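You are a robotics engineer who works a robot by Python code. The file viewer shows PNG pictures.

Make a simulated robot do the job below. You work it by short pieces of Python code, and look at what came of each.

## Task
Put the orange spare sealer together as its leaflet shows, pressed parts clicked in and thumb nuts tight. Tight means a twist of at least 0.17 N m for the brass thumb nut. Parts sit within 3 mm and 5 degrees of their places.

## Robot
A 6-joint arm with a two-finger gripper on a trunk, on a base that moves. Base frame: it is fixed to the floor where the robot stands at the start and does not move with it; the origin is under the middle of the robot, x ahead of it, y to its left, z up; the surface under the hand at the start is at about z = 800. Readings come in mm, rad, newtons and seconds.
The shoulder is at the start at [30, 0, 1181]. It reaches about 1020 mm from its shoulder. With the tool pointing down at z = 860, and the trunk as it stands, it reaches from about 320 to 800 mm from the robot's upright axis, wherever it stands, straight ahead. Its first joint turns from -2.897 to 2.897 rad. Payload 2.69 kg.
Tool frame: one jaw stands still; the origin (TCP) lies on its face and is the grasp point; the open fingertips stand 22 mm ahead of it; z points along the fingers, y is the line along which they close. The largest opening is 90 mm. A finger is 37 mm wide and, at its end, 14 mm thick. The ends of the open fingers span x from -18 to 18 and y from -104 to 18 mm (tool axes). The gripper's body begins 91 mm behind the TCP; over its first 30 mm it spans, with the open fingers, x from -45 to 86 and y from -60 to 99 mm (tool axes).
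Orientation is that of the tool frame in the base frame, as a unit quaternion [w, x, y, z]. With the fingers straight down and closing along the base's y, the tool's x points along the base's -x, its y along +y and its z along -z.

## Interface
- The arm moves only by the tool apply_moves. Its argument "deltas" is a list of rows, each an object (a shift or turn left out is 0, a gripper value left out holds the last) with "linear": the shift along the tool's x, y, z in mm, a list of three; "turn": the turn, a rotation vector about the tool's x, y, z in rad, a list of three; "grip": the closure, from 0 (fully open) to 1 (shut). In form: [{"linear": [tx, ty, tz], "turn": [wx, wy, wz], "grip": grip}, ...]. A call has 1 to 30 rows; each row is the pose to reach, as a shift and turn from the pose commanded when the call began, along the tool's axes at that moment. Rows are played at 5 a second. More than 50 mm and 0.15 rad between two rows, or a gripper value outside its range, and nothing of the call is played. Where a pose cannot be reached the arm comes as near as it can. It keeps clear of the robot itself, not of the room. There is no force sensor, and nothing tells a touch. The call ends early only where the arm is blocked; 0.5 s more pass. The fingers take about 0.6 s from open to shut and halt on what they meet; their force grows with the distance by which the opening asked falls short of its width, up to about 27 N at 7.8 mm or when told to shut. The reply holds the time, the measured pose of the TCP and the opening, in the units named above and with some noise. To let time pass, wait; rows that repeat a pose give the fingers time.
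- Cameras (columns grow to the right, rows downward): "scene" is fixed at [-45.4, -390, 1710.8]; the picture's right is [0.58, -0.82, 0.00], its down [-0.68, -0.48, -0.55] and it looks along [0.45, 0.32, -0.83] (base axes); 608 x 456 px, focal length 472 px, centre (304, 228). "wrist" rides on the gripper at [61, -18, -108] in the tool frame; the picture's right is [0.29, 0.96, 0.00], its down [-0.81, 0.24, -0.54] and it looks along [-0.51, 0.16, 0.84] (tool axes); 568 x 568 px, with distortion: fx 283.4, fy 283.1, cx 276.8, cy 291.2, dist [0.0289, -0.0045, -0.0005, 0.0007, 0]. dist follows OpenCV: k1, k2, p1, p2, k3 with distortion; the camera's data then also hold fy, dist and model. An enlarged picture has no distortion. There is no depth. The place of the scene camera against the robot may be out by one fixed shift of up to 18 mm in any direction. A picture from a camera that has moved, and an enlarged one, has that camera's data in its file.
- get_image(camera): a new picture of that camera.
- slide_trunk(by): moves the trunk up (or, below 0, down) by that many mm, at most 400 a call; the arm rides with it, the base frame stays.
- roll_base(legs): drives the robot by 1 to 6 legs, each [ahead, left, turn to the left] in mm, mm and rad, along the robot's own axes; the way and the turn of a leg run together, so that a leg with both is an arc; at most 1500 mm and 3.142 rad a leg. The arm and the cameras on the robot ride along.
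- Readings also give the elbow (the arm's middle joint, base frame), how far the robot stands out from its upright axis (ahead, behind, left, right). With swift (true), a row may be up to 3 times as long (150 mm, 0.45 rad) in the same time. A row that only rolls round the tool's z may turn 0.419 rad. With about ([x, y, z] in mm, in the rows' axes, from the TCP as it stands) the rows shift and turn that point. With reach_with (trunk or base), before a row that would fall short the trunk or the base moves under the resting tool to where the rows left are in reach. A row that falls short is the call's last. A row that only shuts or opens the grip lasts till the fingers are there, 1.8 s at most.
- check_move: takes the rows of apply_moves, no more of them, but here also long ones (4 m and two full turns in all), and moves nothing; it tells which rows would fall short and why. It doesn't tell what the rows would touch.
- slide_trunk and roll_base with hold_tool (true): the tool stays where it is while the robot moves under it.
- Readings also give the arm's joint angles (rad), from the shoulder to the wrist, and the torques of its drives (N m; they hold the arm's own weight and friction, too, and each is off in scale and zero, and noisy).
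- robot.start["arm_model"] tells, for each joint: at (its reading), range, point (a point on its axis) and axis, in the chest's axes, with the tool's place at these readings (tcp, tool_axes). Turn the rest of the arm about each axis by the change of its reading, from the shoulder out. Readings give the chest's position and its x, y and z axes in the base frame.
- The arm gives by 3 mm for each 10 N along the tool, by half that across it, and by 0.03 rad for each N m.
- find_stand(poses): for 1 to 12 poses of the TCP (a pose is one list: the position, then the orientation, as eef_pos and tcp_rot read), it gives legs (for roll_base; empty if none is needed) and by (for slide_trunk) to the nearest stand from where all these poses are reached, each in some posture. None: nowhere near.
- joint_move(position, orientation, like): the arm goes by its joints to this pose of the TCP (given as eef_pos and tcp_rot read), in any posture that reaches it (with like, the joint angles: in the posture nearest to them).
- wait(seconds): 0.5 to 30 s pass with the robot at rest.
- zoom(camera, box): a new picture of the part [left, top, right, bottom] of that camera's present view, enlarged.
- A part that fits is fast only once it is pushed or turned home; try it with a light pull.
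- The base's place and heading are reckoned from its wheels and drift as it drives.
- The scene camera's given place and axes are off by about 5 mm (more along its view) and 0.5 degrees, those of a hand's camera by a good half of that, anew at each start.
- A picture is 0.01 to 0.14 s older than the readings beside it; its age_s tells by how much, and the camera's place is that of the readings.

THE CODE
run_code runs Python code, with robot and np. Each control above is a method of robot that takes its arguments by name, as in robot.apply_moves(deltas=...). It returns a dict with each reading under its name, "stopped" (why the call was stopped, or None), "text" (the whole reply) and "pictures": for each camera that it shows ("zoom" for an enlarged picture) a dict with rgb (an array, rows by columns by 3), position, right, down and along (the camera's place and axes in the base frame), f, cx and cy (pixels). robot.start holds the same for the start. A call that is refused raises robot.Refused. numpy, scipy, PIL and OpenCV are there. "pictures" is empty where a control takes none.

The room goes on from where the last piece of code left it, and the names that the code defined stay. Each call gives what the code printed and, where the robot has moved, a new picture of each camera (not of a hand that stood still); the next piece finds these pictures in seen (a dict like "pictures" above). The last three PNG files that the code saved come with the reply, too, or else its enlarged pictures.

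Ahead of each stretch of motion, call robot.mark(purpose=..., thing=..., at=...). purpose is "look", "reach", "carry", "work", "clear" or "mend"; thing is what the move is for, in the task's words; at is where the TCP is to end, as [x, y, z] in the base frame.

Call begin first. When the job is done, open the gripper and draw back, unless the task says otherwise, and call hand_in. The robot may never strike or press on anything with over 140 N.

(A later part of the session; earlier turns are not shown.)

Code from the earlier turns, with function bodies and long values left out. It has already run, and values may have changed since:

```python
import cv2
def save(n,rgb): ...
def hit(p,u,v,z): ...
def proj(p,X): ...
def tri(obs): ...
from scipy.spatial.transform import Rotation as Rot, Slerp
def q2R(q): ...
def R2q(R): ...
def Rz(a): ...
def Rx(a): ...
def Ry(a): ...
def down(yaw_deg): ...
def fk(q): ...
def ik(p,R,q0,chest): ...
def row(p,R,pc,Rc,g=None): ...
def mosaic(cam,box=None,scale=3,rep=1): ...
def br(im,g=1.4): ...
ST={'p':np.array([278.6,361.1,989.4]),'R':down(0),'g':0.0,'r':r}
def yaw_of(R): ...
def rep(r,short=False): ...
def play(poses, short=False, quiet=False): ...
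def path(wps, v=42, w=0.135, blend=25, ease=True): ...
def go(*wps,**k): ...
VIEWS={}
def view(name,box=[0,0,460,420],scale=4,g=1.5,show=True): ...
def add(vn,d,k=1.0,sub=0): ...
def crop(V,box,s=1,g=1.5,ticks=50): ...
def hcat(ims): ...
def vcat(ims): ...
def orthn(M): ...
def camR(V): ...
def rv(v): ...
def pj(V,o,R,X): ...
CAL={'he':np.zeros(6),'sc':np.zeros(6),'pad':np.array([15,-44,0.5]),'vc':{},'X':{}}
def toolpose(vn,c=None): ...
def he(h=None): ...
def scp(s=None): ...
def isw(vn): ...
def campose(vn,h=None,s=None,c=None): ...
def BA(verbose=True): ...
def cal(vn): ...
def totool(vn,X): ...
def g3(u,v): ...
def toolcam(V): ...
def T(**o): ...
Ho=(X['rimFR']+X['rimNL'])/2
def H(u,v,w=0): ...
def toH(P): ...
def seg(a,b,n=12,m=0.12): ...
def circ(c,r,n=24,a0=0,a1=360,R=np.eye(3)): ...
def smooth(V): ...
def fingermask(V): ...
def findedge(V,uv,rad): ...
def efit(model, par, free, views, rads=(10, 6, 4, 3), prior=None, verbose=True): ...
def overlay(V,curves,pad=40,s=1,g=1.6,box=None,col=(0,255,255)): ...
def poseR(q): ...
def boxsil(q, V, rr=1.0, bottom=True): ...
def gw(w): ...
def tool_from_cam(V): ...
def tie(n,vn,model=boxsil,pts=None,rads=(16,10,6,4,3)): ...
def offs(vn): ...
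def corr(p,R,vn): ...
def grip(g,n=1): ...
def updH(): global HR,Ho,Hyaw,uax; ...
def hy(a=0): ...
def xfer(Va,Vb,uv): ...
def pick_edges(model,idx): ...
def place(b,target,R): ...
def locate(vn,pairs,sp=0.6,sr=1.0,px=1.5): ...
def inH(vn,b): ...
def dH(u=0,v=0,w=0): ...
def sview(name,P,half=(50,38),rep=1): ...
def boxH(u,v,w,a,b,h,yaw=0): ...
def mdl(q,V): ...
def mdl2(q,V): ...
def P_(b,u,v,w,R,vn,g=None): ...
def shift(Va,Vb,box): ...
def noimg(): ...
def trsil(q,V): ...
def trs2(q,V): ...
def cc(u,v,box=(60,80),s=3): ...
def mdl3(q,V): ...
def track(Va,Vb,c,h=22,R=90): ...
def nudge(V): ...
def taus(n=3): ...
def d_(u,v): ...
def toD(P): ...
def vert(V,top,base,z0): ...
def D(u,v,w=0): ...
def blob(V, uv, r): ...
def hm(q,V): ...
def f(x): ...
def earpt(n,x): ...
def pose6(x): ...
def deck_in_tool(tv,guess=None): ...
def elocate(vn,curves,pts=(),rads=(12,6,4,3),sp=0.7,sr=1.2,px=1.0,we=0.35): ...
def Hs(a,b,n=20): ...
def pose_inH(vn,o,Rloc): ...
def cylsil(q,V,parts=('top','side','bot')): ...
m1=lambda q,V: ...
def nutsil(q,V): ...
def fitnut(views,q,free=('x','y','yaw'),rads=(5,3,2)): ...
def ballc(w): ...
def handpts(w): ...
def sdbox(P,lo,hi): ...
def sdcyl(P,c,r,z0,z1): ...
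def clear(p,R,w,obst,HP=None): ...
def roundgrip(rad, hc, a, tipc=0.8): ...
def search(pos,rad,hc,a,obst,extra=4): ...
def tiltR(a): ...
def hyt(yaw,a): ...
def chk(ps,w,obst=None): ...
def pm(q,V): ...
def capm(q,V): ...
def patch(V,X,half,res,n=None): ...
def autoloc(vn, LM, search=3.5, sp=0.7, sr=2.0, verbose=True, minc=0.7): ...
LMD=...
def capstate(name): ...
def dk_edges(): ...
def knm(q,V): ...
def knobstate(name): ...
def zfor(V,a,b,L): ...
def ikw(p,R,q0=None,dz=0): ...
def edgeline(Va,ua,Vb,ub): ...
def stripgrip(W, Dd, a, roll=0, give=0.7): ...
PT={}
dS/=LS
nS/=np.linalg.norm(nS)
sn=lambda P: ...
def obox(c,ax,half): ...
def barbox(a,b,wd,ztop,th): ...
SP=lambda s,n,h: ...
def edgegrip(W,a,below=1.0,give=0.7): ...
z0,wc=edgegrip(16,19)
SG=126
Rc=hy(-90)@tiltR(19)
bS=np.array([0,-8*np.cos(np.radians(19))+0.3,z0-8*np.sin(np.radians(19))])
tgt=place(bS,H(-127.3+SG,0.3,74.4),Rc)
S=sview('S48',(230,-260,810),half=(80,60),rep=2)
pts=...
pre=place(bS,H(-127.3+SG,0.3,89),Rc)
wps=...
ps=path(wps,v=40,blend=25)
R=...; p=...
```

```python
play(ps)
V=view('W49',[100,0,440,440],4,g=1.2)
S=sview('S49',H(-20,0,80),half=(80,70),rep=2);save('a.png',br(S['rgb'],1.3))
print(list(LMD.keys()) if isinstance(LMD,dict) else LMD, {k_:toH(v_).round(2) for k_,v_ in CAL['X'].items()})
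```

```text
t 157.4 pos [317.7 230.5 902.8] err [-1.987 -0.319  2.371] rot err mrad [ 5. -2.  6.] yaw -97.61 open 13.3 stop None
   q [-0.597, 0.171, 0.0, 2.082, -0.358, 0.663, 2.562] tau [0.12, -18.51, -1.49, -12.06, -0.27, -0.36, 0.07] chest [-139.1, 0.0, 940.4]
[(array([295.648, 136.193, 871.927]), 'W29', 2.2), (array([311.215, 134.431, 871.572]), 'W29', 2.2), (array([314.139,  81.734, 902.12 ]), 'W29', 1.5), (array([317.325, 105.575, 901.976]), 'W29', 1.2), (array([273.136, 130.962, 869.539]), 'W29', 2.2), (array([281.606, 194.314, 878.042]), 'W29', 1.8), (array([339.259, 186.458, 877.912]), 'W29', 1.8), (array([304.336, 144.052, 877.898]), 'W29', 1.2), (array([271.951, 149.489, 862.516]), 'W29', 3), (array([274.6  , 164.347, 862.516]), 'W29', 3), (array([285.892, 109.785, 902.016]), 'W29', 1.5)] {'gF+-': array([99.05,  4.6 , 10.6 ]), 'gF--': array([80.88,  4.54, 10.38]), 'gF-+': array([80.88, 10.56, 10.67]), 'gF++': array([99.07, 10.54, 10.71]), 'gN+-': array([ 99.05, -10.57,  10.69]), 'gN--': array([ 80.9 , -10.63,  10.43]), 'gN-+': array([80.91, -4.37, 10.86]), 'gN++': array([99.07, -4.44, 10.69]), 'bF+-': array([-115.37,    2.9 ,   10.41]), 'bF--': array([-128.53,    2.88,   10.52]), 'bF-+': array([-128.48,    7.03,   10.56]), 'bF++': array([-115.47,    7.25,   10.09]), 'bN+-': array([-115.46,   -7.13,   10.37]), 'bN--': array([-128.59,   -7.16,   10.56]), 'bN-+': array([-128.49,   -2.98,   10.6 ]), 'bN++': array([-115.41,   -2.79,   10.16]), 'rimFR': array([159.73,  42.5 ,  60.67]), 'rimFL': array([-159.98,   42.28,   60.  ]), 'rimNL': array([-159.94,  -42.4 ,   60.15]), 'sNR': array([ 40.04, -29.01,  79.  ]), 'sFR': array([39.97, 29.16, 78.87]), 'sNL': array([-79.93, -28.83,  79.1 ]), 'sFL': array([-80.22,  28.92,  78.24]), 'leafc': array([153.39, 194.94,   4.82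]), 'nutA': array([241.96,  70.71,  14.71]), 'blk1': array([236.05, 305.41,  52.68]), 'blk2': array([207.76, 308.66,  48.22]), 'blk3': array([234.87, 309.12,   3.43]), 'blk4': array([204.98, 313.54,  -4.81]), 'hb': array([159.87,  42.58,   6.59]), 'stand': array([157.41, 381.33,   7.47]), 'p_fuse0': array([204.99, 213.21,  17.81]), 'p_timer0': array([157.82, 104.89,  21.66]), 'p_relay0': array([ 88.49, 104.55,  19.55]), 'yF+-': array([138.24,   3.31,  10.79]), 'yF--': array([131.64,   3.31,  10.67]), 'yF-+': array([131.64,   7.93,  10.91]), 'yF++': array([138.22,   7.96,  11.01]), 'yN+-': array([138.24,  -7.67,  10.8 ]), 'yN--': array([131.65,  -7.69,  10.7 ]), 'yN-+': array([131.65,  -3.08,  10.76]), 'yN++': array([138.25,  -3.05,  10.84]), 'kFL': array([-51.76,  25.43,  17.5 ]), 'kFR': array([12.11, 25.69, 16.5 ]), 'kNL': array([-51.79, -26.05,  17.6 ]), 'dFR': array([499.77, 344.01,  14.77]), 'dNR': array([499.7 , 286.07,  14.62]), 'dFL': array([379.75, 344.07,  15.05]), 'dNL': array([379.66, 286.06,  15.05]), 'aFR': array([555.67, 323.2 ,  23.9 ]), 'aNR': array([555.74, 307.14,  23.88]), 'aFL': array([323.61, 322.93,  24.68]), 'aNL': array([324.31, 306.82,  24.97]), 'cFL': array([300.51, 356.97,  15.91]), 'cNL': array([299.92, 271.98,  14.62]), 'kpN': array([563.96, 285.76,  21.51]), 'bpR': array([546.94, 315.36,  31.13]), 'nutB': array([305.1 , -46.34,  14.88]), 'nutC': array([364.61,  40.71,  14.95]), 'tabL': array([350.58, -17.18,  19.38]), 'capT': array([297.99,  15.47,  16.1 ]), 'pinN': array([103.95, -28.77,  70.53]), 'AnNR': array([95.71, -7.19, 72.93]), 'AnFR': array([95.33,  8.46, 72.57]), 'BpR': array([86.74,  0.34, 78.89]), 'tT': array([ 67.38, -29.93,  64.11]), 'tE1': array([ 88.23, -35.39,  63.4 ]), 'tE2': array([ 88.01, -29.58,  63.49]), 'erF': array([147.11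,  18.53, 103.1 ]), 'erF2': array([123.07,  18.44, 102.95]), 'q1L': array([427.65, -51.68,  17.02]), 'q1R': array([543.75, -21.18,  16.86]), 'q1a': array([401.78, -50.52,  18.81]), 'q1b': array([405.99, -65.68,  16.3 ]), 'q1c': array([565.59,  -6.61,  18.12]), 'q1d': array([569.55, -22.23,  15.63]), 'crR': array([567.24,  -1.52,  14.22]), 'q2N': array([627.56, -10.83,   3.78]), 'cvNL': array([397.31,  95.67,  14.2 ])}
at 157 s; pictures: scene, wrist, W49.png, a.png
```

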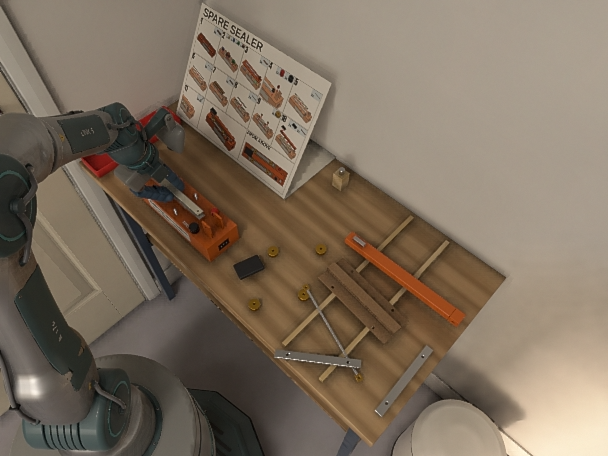

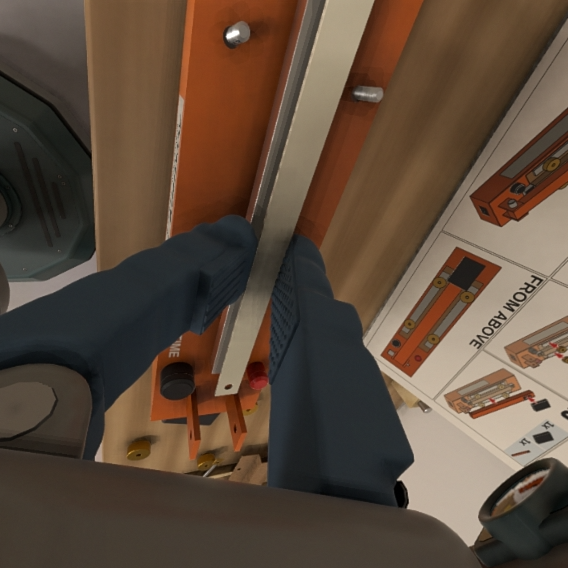

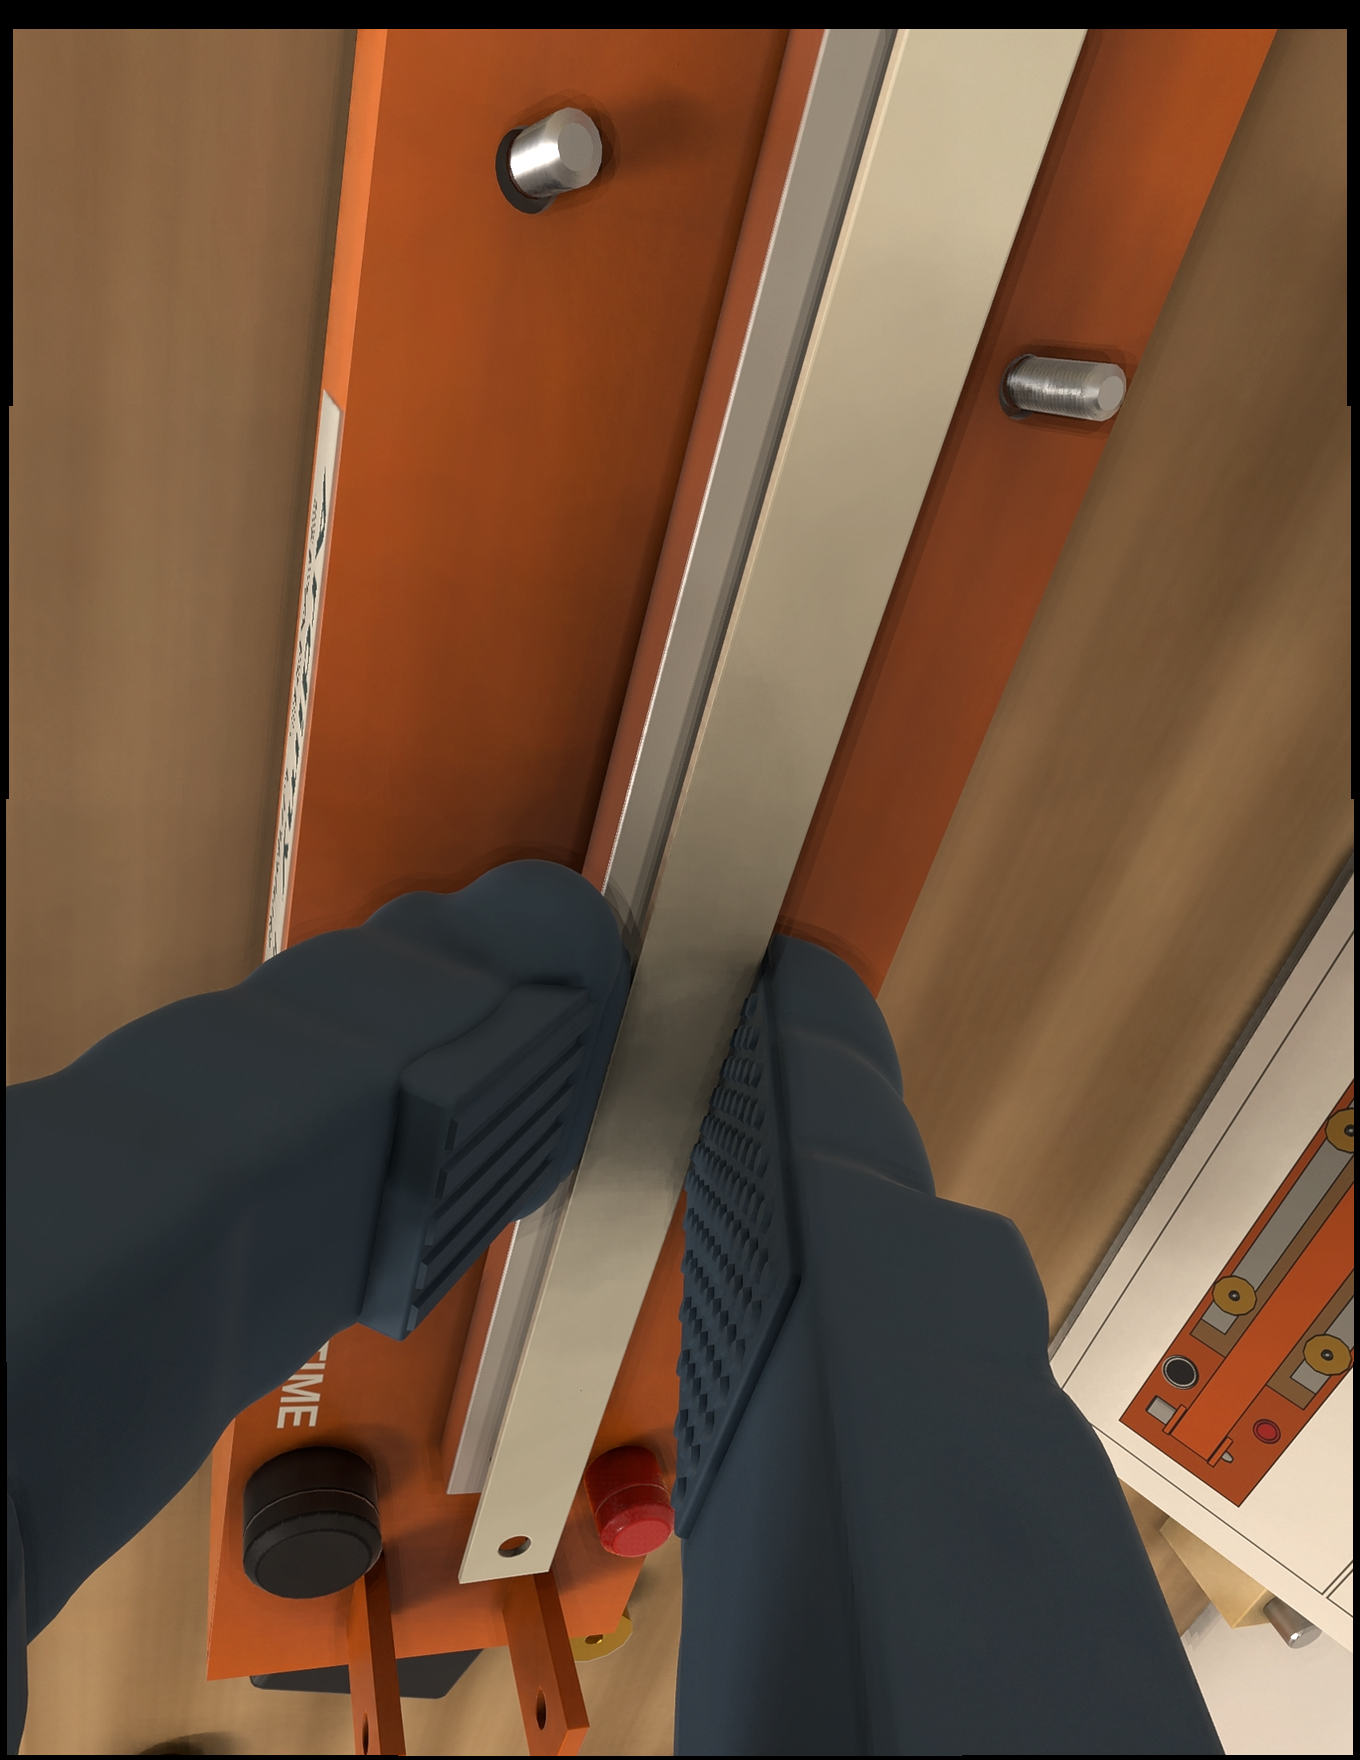

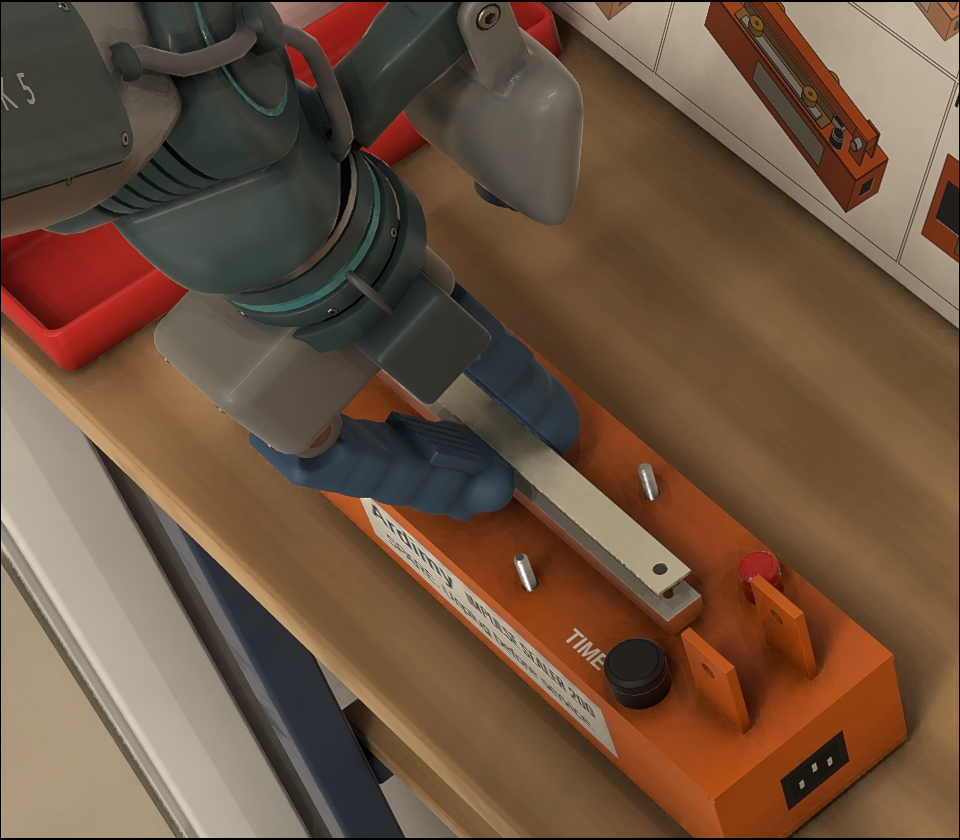

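```python
X=CAL['X']
locate('W49',[(H(-80,-29,79),(578,146)),(H(-80,29,79),(1112,390)),(X['AnNR'],(448,1493)),(X['erF2'],(589,1727))],sp=1.5,sr=2.0)
C=cal('W49')
def hH(C,uv,w): return toH(hit(C,*uv,Ho[2]+w)).round(2)
for uv in [(826,32),(760,270),(690,550),(606,880),(512,1240),(448,1493)]: print('anvil near top edge',hH(C,uv,72.9))
for uv in [(786,32),(700,385),(583,868),(478,1300)]: print('anvil near bottom edge',hH(C,uv,63.3))
print('cap',hH(C,(643,1532),79.3),'knob',hH(C,(312,1561),79.3))
def stripm(q,V):
    Rr=Rz(q['rz']/1000)@Ry(q['ry']/1000)@Rx(np.radians(q['roll']));o=np.array([q['x'],q['y'],q['z']]);Wd=q['W']/2
    f=lambda P:o+np.array(P,float)@Rr.T
    return [f(seg((30,-Wd,0),(92,-Wd,0),30,0)),f(seg((-96,-Wd,0),(-25,-Wd,0),20,0)),f(seg((25,Wd,0),(95,Wd,0),30,0)),f(seg((-96,Wd,0),(-30,Wd,0),20,0)),f(seg((-97,-Wd,0),(-97,Wd,0),8)),f(circ((-88,0,0),q['rh'],16))]
for n,(a_,b_) in {'hR':((514,1546),(660,569)),'eRn':((461,1583),(660,591)),'eRf':((548,1571),(690,569))}.items():
    P,res=T(W49=a_,S49=b_);p,R=toolpose('W49');print(n,toH(P).round(2),res,(R.T@(P-p)).round(1))
S=cal('S49');print('stud tops in scene',proj(S,H(40,-29,79)),proj(S,H(40,29,79)),proj(S,X['AnNR']),proj(S,X['AnFR']),proj(S,H(86.8,0.3,72.9)))
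save('a.png',hcat([crop(S,[600,530,740,650],6,1.3),crop(VIEWS['W49'],[420,1440,600,1610],5,1.3)]))
```

```text
view corr [-0.004 -0.338 -0.652  0.044  0.359  2.577] res px [-1.  -1.9 -0.1  3.8  0.5  0.1  2.1 -0.7]
anvil near top edge [-95.2   -8.75  72.9 ]
anvil near top edge [-78.11  -9.04  72.9 ]
anvil near top edge [-53.95  -8.64  72.9 ]
anvil near top edge [-17.04  -8.22  72.9 ]
anvil near top edge [39.43 -7.93 72.9 ]
anvil near top edge [95.7  -7.28 72.9 ]
anvil near bottom edge [-96.27  -9.14  63.3 ]
anvil near bottom edge [-68.27  -8.87  63.3 ]
anvil near bottom edge [-14.64  -8.27  63.3 ]
anvil near bottom edge [59.85 -7.49 63.3 ]
cap [102.    28.95  79.3 ] knob [102.83 -29.09  79.3 ]
hR [88.18 -0.36 90.24] [0.08 0.08] [-88.6  -6.7  10.4]
eRn [96.12 -7.11 90.75] [0.46 0.46] [-96.5 -12.9   7.7]
eRf [95.84  7.13 90.07] [0.1 0.1] [-96.3   0.3  13. ]
stud tops in scene [519.579 558.636] [643.639 467.6  ] [667.022 619.665] [699.879 594.124] [667.312 593.556]
at 157 s; pictures: a.png
```

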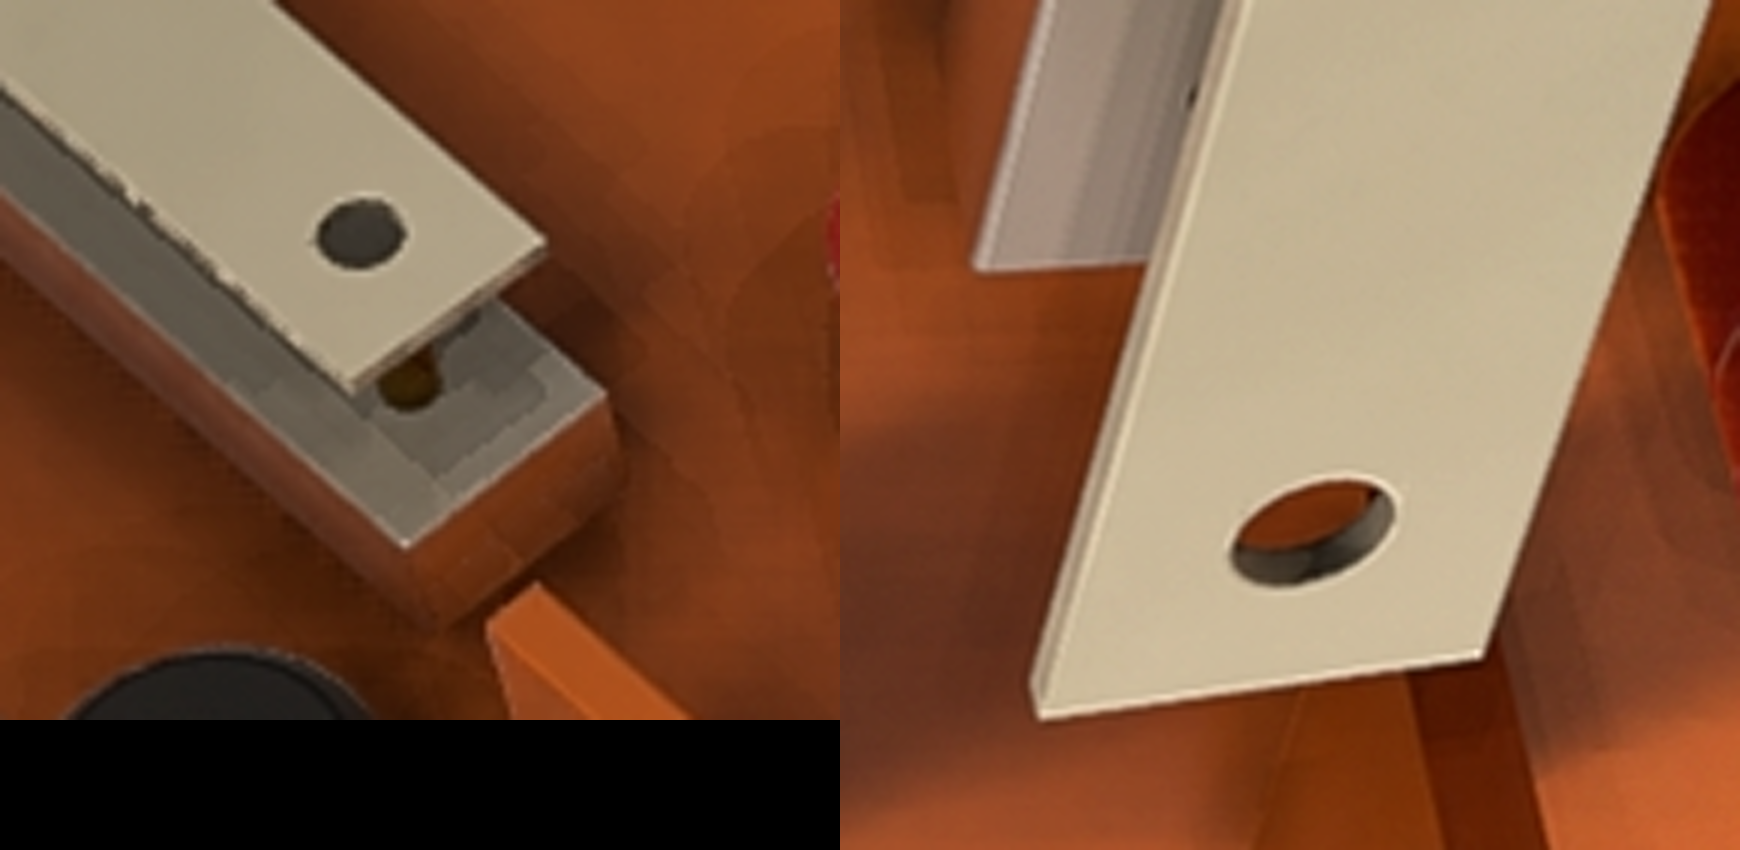

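```python
VZ=view('W49z',[170,0,400,410],6,show=False);CAL['vc']['W49z']=CAL['vc']['W49']
Vt=toolcam(VZ)
def stripm(q,V):
    Rr=Rz(q['rz']/1000)@Ry(q['ry']/1000)@Rx(np.radians(q['roll']));o=np.array([q['x'],q['y'],q['z']]);Wd=q['W']/2;t=q['t']
    f=lambda P:o+np.array(P,float)@Rr.T
    return [f(seg((118,-Wd,t),(180,-Wd,t),30,0)),f(seg((-6,-Wd,t),(50,-Wd,t),20,0)),f(seg((112,Wd,0),(185,Wd,0),30,0)),f(seg((-6,Wd,0),(50,Wd,0),20,0)),f(seg((-q['e'],-Wd,0),(-q['e'],Wd,0),8))]
q=dict(x=-88.4,y=-6.8,z=10.3,rz=0,ry=0,roll=21,W=15,t=1.5,e=8)
q=efit(stripm,q,['y','z','rz','ry','W','e'],[Vt],prior={'y':0.1,'z':0.1})
im=overlay(Vt,stripm(q,Vt),pad=60,g=1.2);save('a.png',hcat([im[:1200],im[1200:]]))
```

```text
{'y': -6.69, 'z': 10.3, 'rz': -2.06, 'ry': 4.3, 'W': 14.84, 'e': 8.19} n 110 med px 0.08
at 157 s; pictures: none, as the robot has not moved
```

```python
C=cal('W49z')
def anv(q_,V): return [seg(H(-93,q_['vl'],72.9),H(-20,q_['vl']+(q_['vr']-q_['vl'])*73/185,72.9),40,0),seg(H(45,q_['vl']+(q_['vr']-q_['vl'])*138/185,72.9),H(92,q_['vr'],72.9),20,0)]
qa=efit(anv,dict(vl=-8.9,vr=-7.35),['vl','vr'],[C],rads=(6,4,3))
Rr=Rz(q['rz']/1000)@Ry(q['ry']/1000)@Rx(np.radians(q['roll']));o=np.array([q['x'],q['y'],q['z']])
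bR=o;bL=o+Rr@[214.2,0,0];print(bR,bL)
print('holes',inH('W49z',bR),inH('W49z',bL))
sl=(qa['vr']-qa['vl'])/185;print('slope',sl,'near edge at pins',qa['vr']+sl*(86.8-92),qa['vr']+sl*(-127.3-92))
print(offs('W49z'))
im=overlay(C,anv(qa,C),pad=60,g=1.2);print(im.shape);im2=overlay(Vt,stripm(q,Vt),pad=60,g=1.2)
save('a.png',cv2.resize(hcat([im,im2]),None,fx=0.65,fy=0.65,interpolation=cv2.INTER_AREA))
```

```text
{'vl': -8.98, 'vr': -7.71} n 60 med px 0.23
[-88.4    -6.69   10.297] [125.798  -7.132   9.375]
holes [87.996 -0.402 90.359] [-126.192   -2.179   91.773]
slope 0.006888168381380777 near edge at pins -7.741492762347283 -9.216249612800908
(array([-1.697, -0.697,  1.158]), array([[ 1.   , -0.005, -0.001],
       [ 0.005,  1.   , -0.003],
       [ 0.001,  0.003,  1.   ]]))
(2243, 668, 3)
at 157 s; pictures: a.png
```

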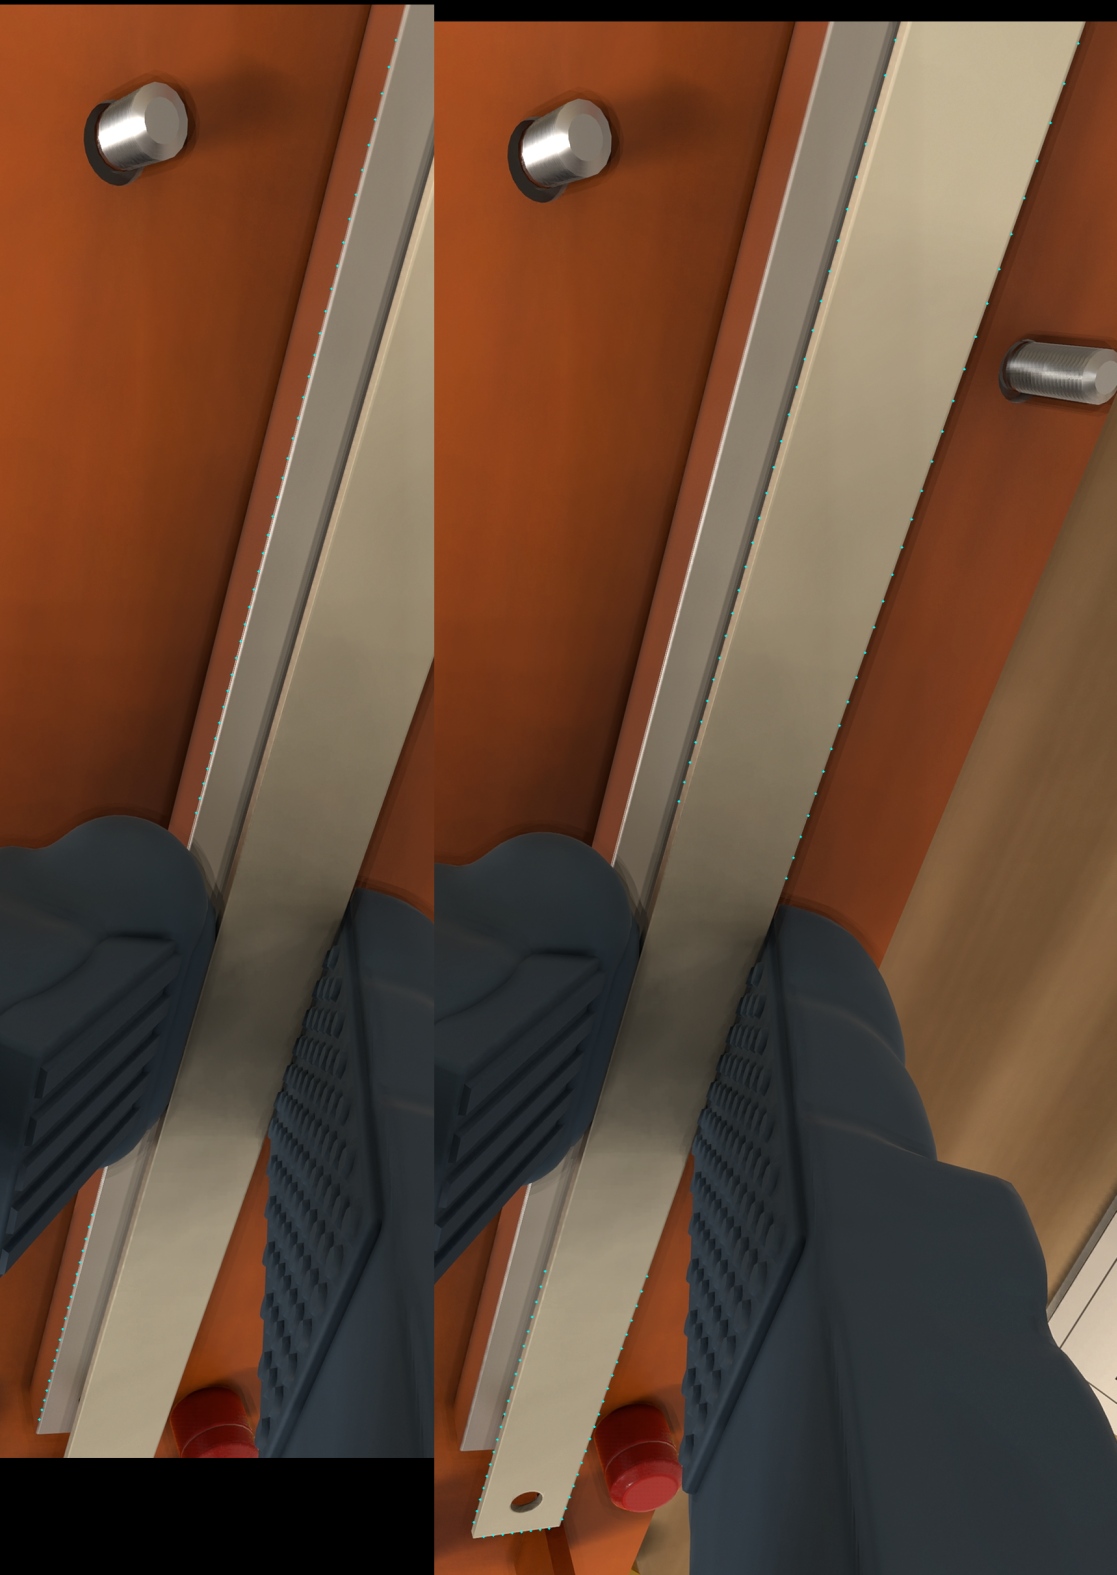

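```python
def align2(vn,b1,b2,t1,t2,roll=0,g=None):
    # pose (as a command) that takes the in-hand points b1,b2 onto the housing points t1,t2 (mid-points matched)
    p,R=toolpose(vn);a=R@(np.array(b2)-b1);c=H(*t2)-H(*t1);a/=np.linalg.norm(a);c/=np.linalg.norm(c)
    ax=np.cross(a,c);R2=rv(c*np.radians(roll))@rv(ax)@R
    return (*corr(place((np.array(b1)+b2)/2,(H(*t1)+H(*t2))/2,R2),R2,vn),g)
PR=np.array([86.75,0.28]);PL=np.array([-127.3,-1.2])
go(align2('W49z',bR,bL,(*PR,82.3),(*PL,83.0)),v=5)
def seeanv(name):
    V=view(name,[170,0,400,440],6,show=False)
    return V
V=seeanv('W50');S=sview('S50',H(70,0,80),half=(40,30),rep=2)
save('a.png',cv2.resize(br(V['rgb'],1.2),None,fx=0.6,fy=0.6,interpolation=cv2.INTER_AREA));save('b.png',crop(VIEWS['S50'],[0,0,480,360],3,1.3))
C=cal('W50');print([proj(C,P)*0.6 for P in (H(-80,-29,79),H(-80,29,79),X['AnNR'],X['erF2'])])
```

```text
t 158.6 pos [320.1 229.7 892. ] err [-0.549 -2.209 -0.075] rot err mrad [ 5. -2.  6.] yaw -97.58 open 13.3 stop None
   q [-0.597, 0.188, 0.0, 2.091, -0.368, 0.642, 2.574] tau [0.85, -19.85, -1.47, -11.44, -0.15, -0.35, 0.04] chest [-138.9, 0.1, 940.4]
[array([272.785, 120.472]), array([783.868, 360.275]), array([ 151.742, 1383.622]), array([ 284.907, 1600.142])]
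at 159 s; pictures: scene, wrist, a.png, b.png
```

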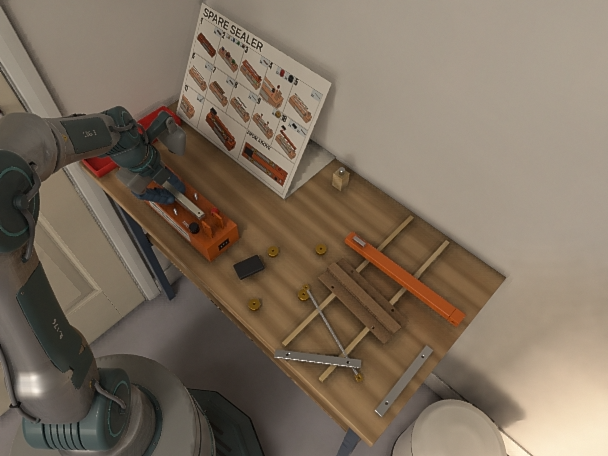

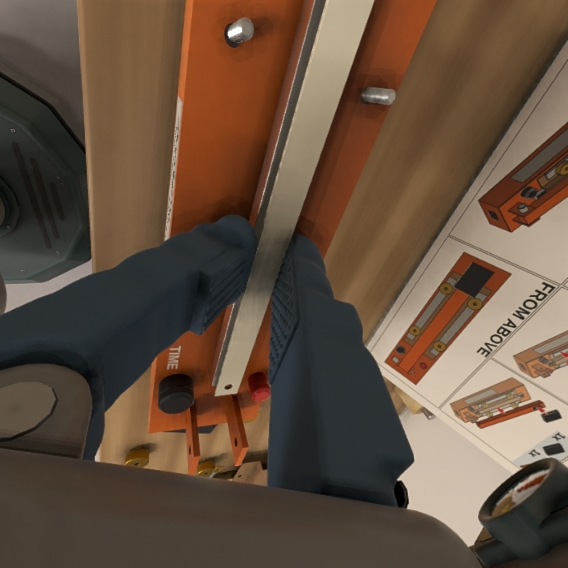

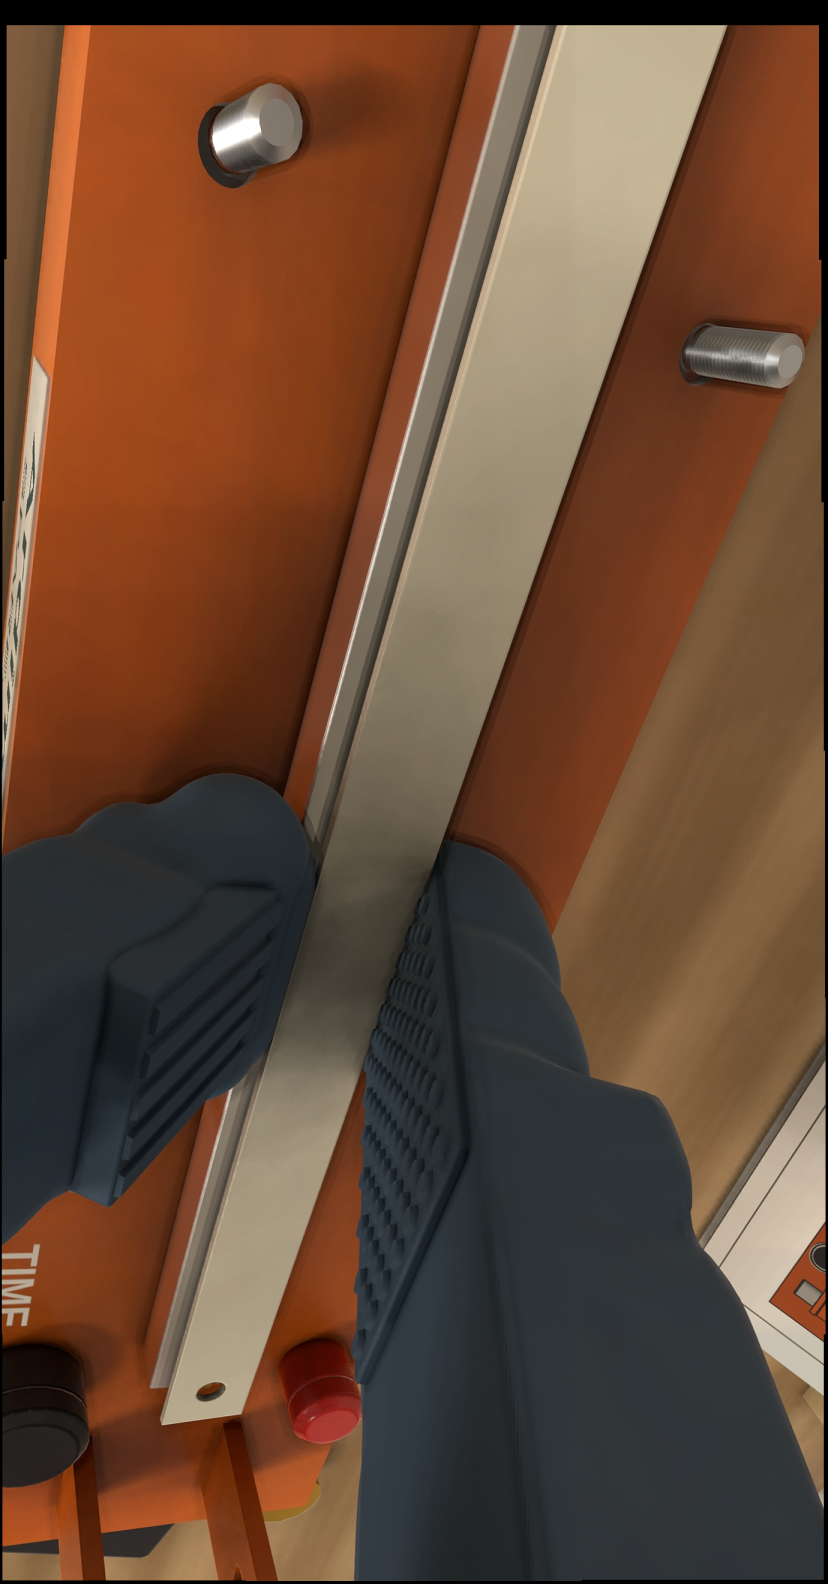

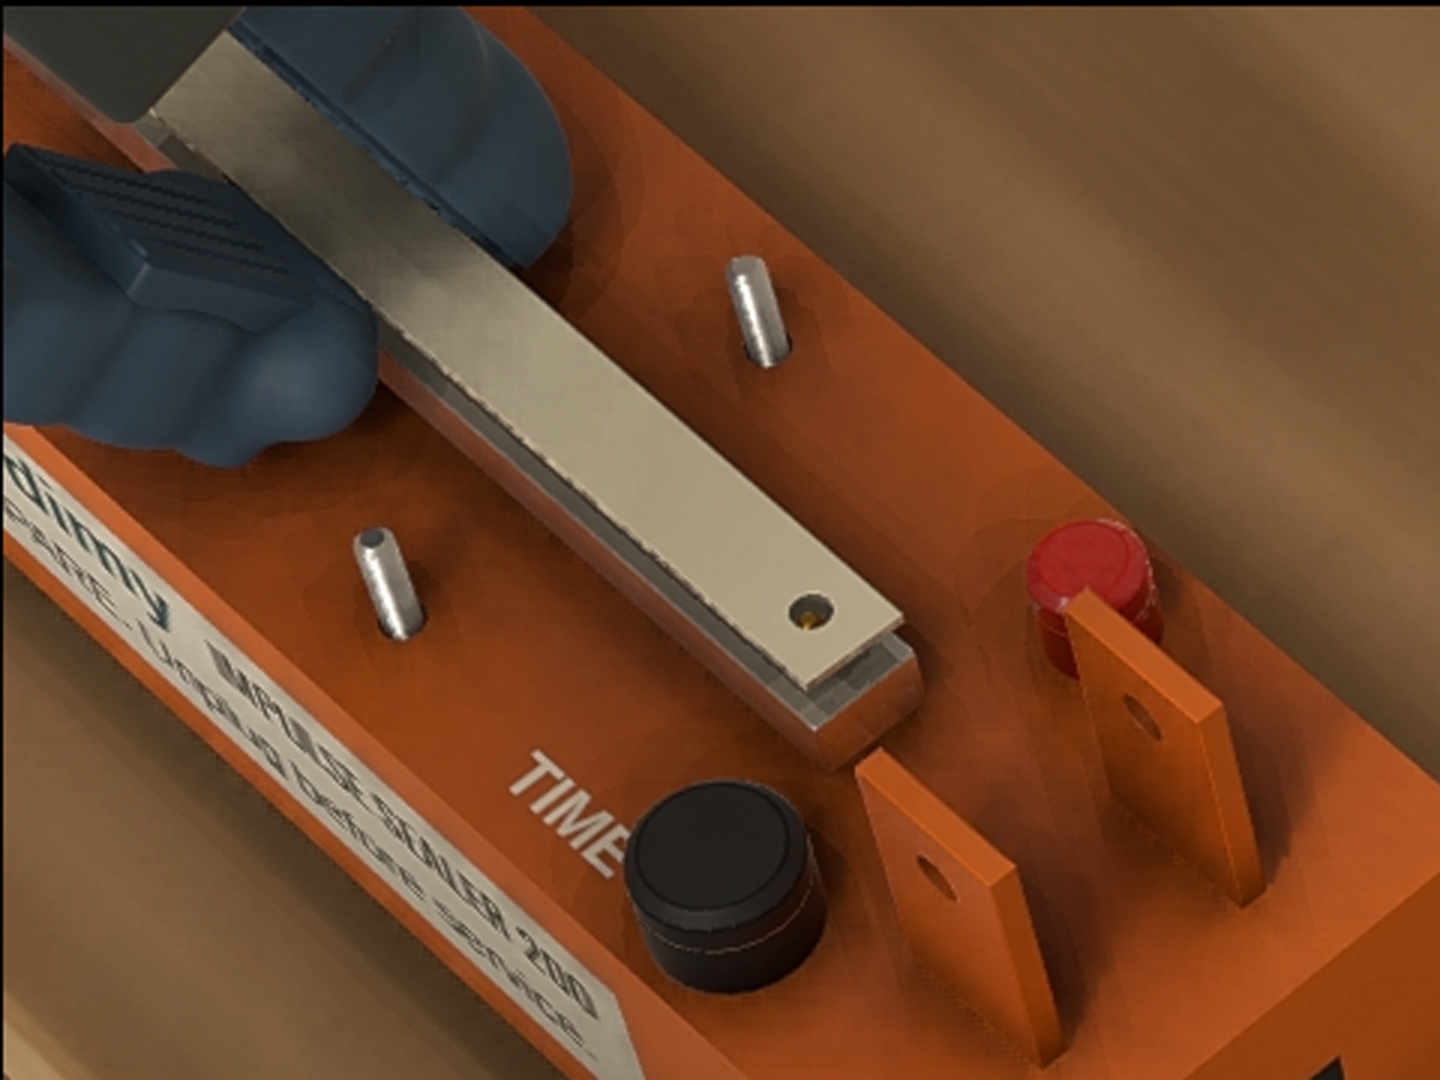

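```python
def anvcurves():
    f=lambda u:qa['vr']+sl*(u-92)
    return [seg(H(-93,f(-93),72.9),H(-20,f(-20),72.9),30,0),seg(H(45,f(45),72.9),H(92,f(92),72.9),15,0)]
locate('W50',[(H(-80,-29,79),(276.5/.6,122/.6)),(H(-80,29,79),(791/.6,360/.6)),(X['AnNR'],(151/.6,1387/.6))],sp=1.5,sr=2.0)
elocate('W50',anvcurves(),[(H(-80,-29,79),(276.5/.6,122/.6)),(H(-80,29,79),(791/.6,360/.6)),(X['AnNR'],(151/.6,1387/.6))],rads=(6,4,3),sp=1.5,sr=2,px=2)
print('holes',inH('W50',bR),inH('W50',bL),PR,PL)
S=cal('S50');p,R=toolpose('W50');print(proj(S,p+R@bR)*3+1,proj(S,H(*PR,79))*3+1,proj(S,H(40,-29,79))*3+1,proj(S,X['AnNR'])*3+1,offs('W50')[0])
```

```text
view corr [-0.057  0.086 -0.909 -1.442  0.763  0.311] res px [ 0.1 -2.4 -1.4  3.4  2.6  0.3]
view corr [-0.046  0.13  -0.917 -1.773  0.627  1.439] edges px [-0.0, -0.1] pts [[1.8, -1.7], [-0.8, 5.1], [1.4, 0.3]]
holes [87.42   0.775 80.887] [-126.772   -0.887   81.765] [86.75  0.28] [-127.3   -1.2]
[809.668 610.369] [805.683 618.64 ] [371.737 542.909] [814.065 725.995] [-1.362 -1.354 -0.182]
at 159 s; pictures: none, as the robot has not moved
```

```python
go(align2('W50',bR,bL,(*(PR+[-0.1,-0.1]),75.4),(*(PL+[-0.1,-0.1]),75.9)),v=3)
V=seeanv('W51');S=sview('S51',H(70,0,80),half=(40,30),rep=2)
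save('a.png',cv2.resize(br(V['rgb'],1.2),None,fx=0.6,fy=0.6,interpolation=cv2.INTER_AREA));save('b.png',crop(VIEWS['S51'],[0,0,480,360],3,1.3))
Vt=toolcam(V);q2=efit(stripm,q,['y','z','rz','ry'],[Vt],rads=(14,8,4,3))
```

```text
t 159.4 pos [317.3 231.3 889.5] err [-2.932 -1.389  3.068] rot err mrad [ 7. -2.  7.] yaw -97.58 open 13.2 stop None
   q [-0.6, 0.194, 0.0, 2.091, -0.374, 0.637, 2.581] tau [0.52, -15.07, -1.62, -10.28, 0.14, -0.46, 0.03] chest [-139.5, -0.3, 940.5]
{'y': -6.62, 'z': 10.11, 'rz': -1.8, 'ry': 0.04} n 108 med px 0.12
at 159 s; pictures: scene, wrist, a.png, b.png
```

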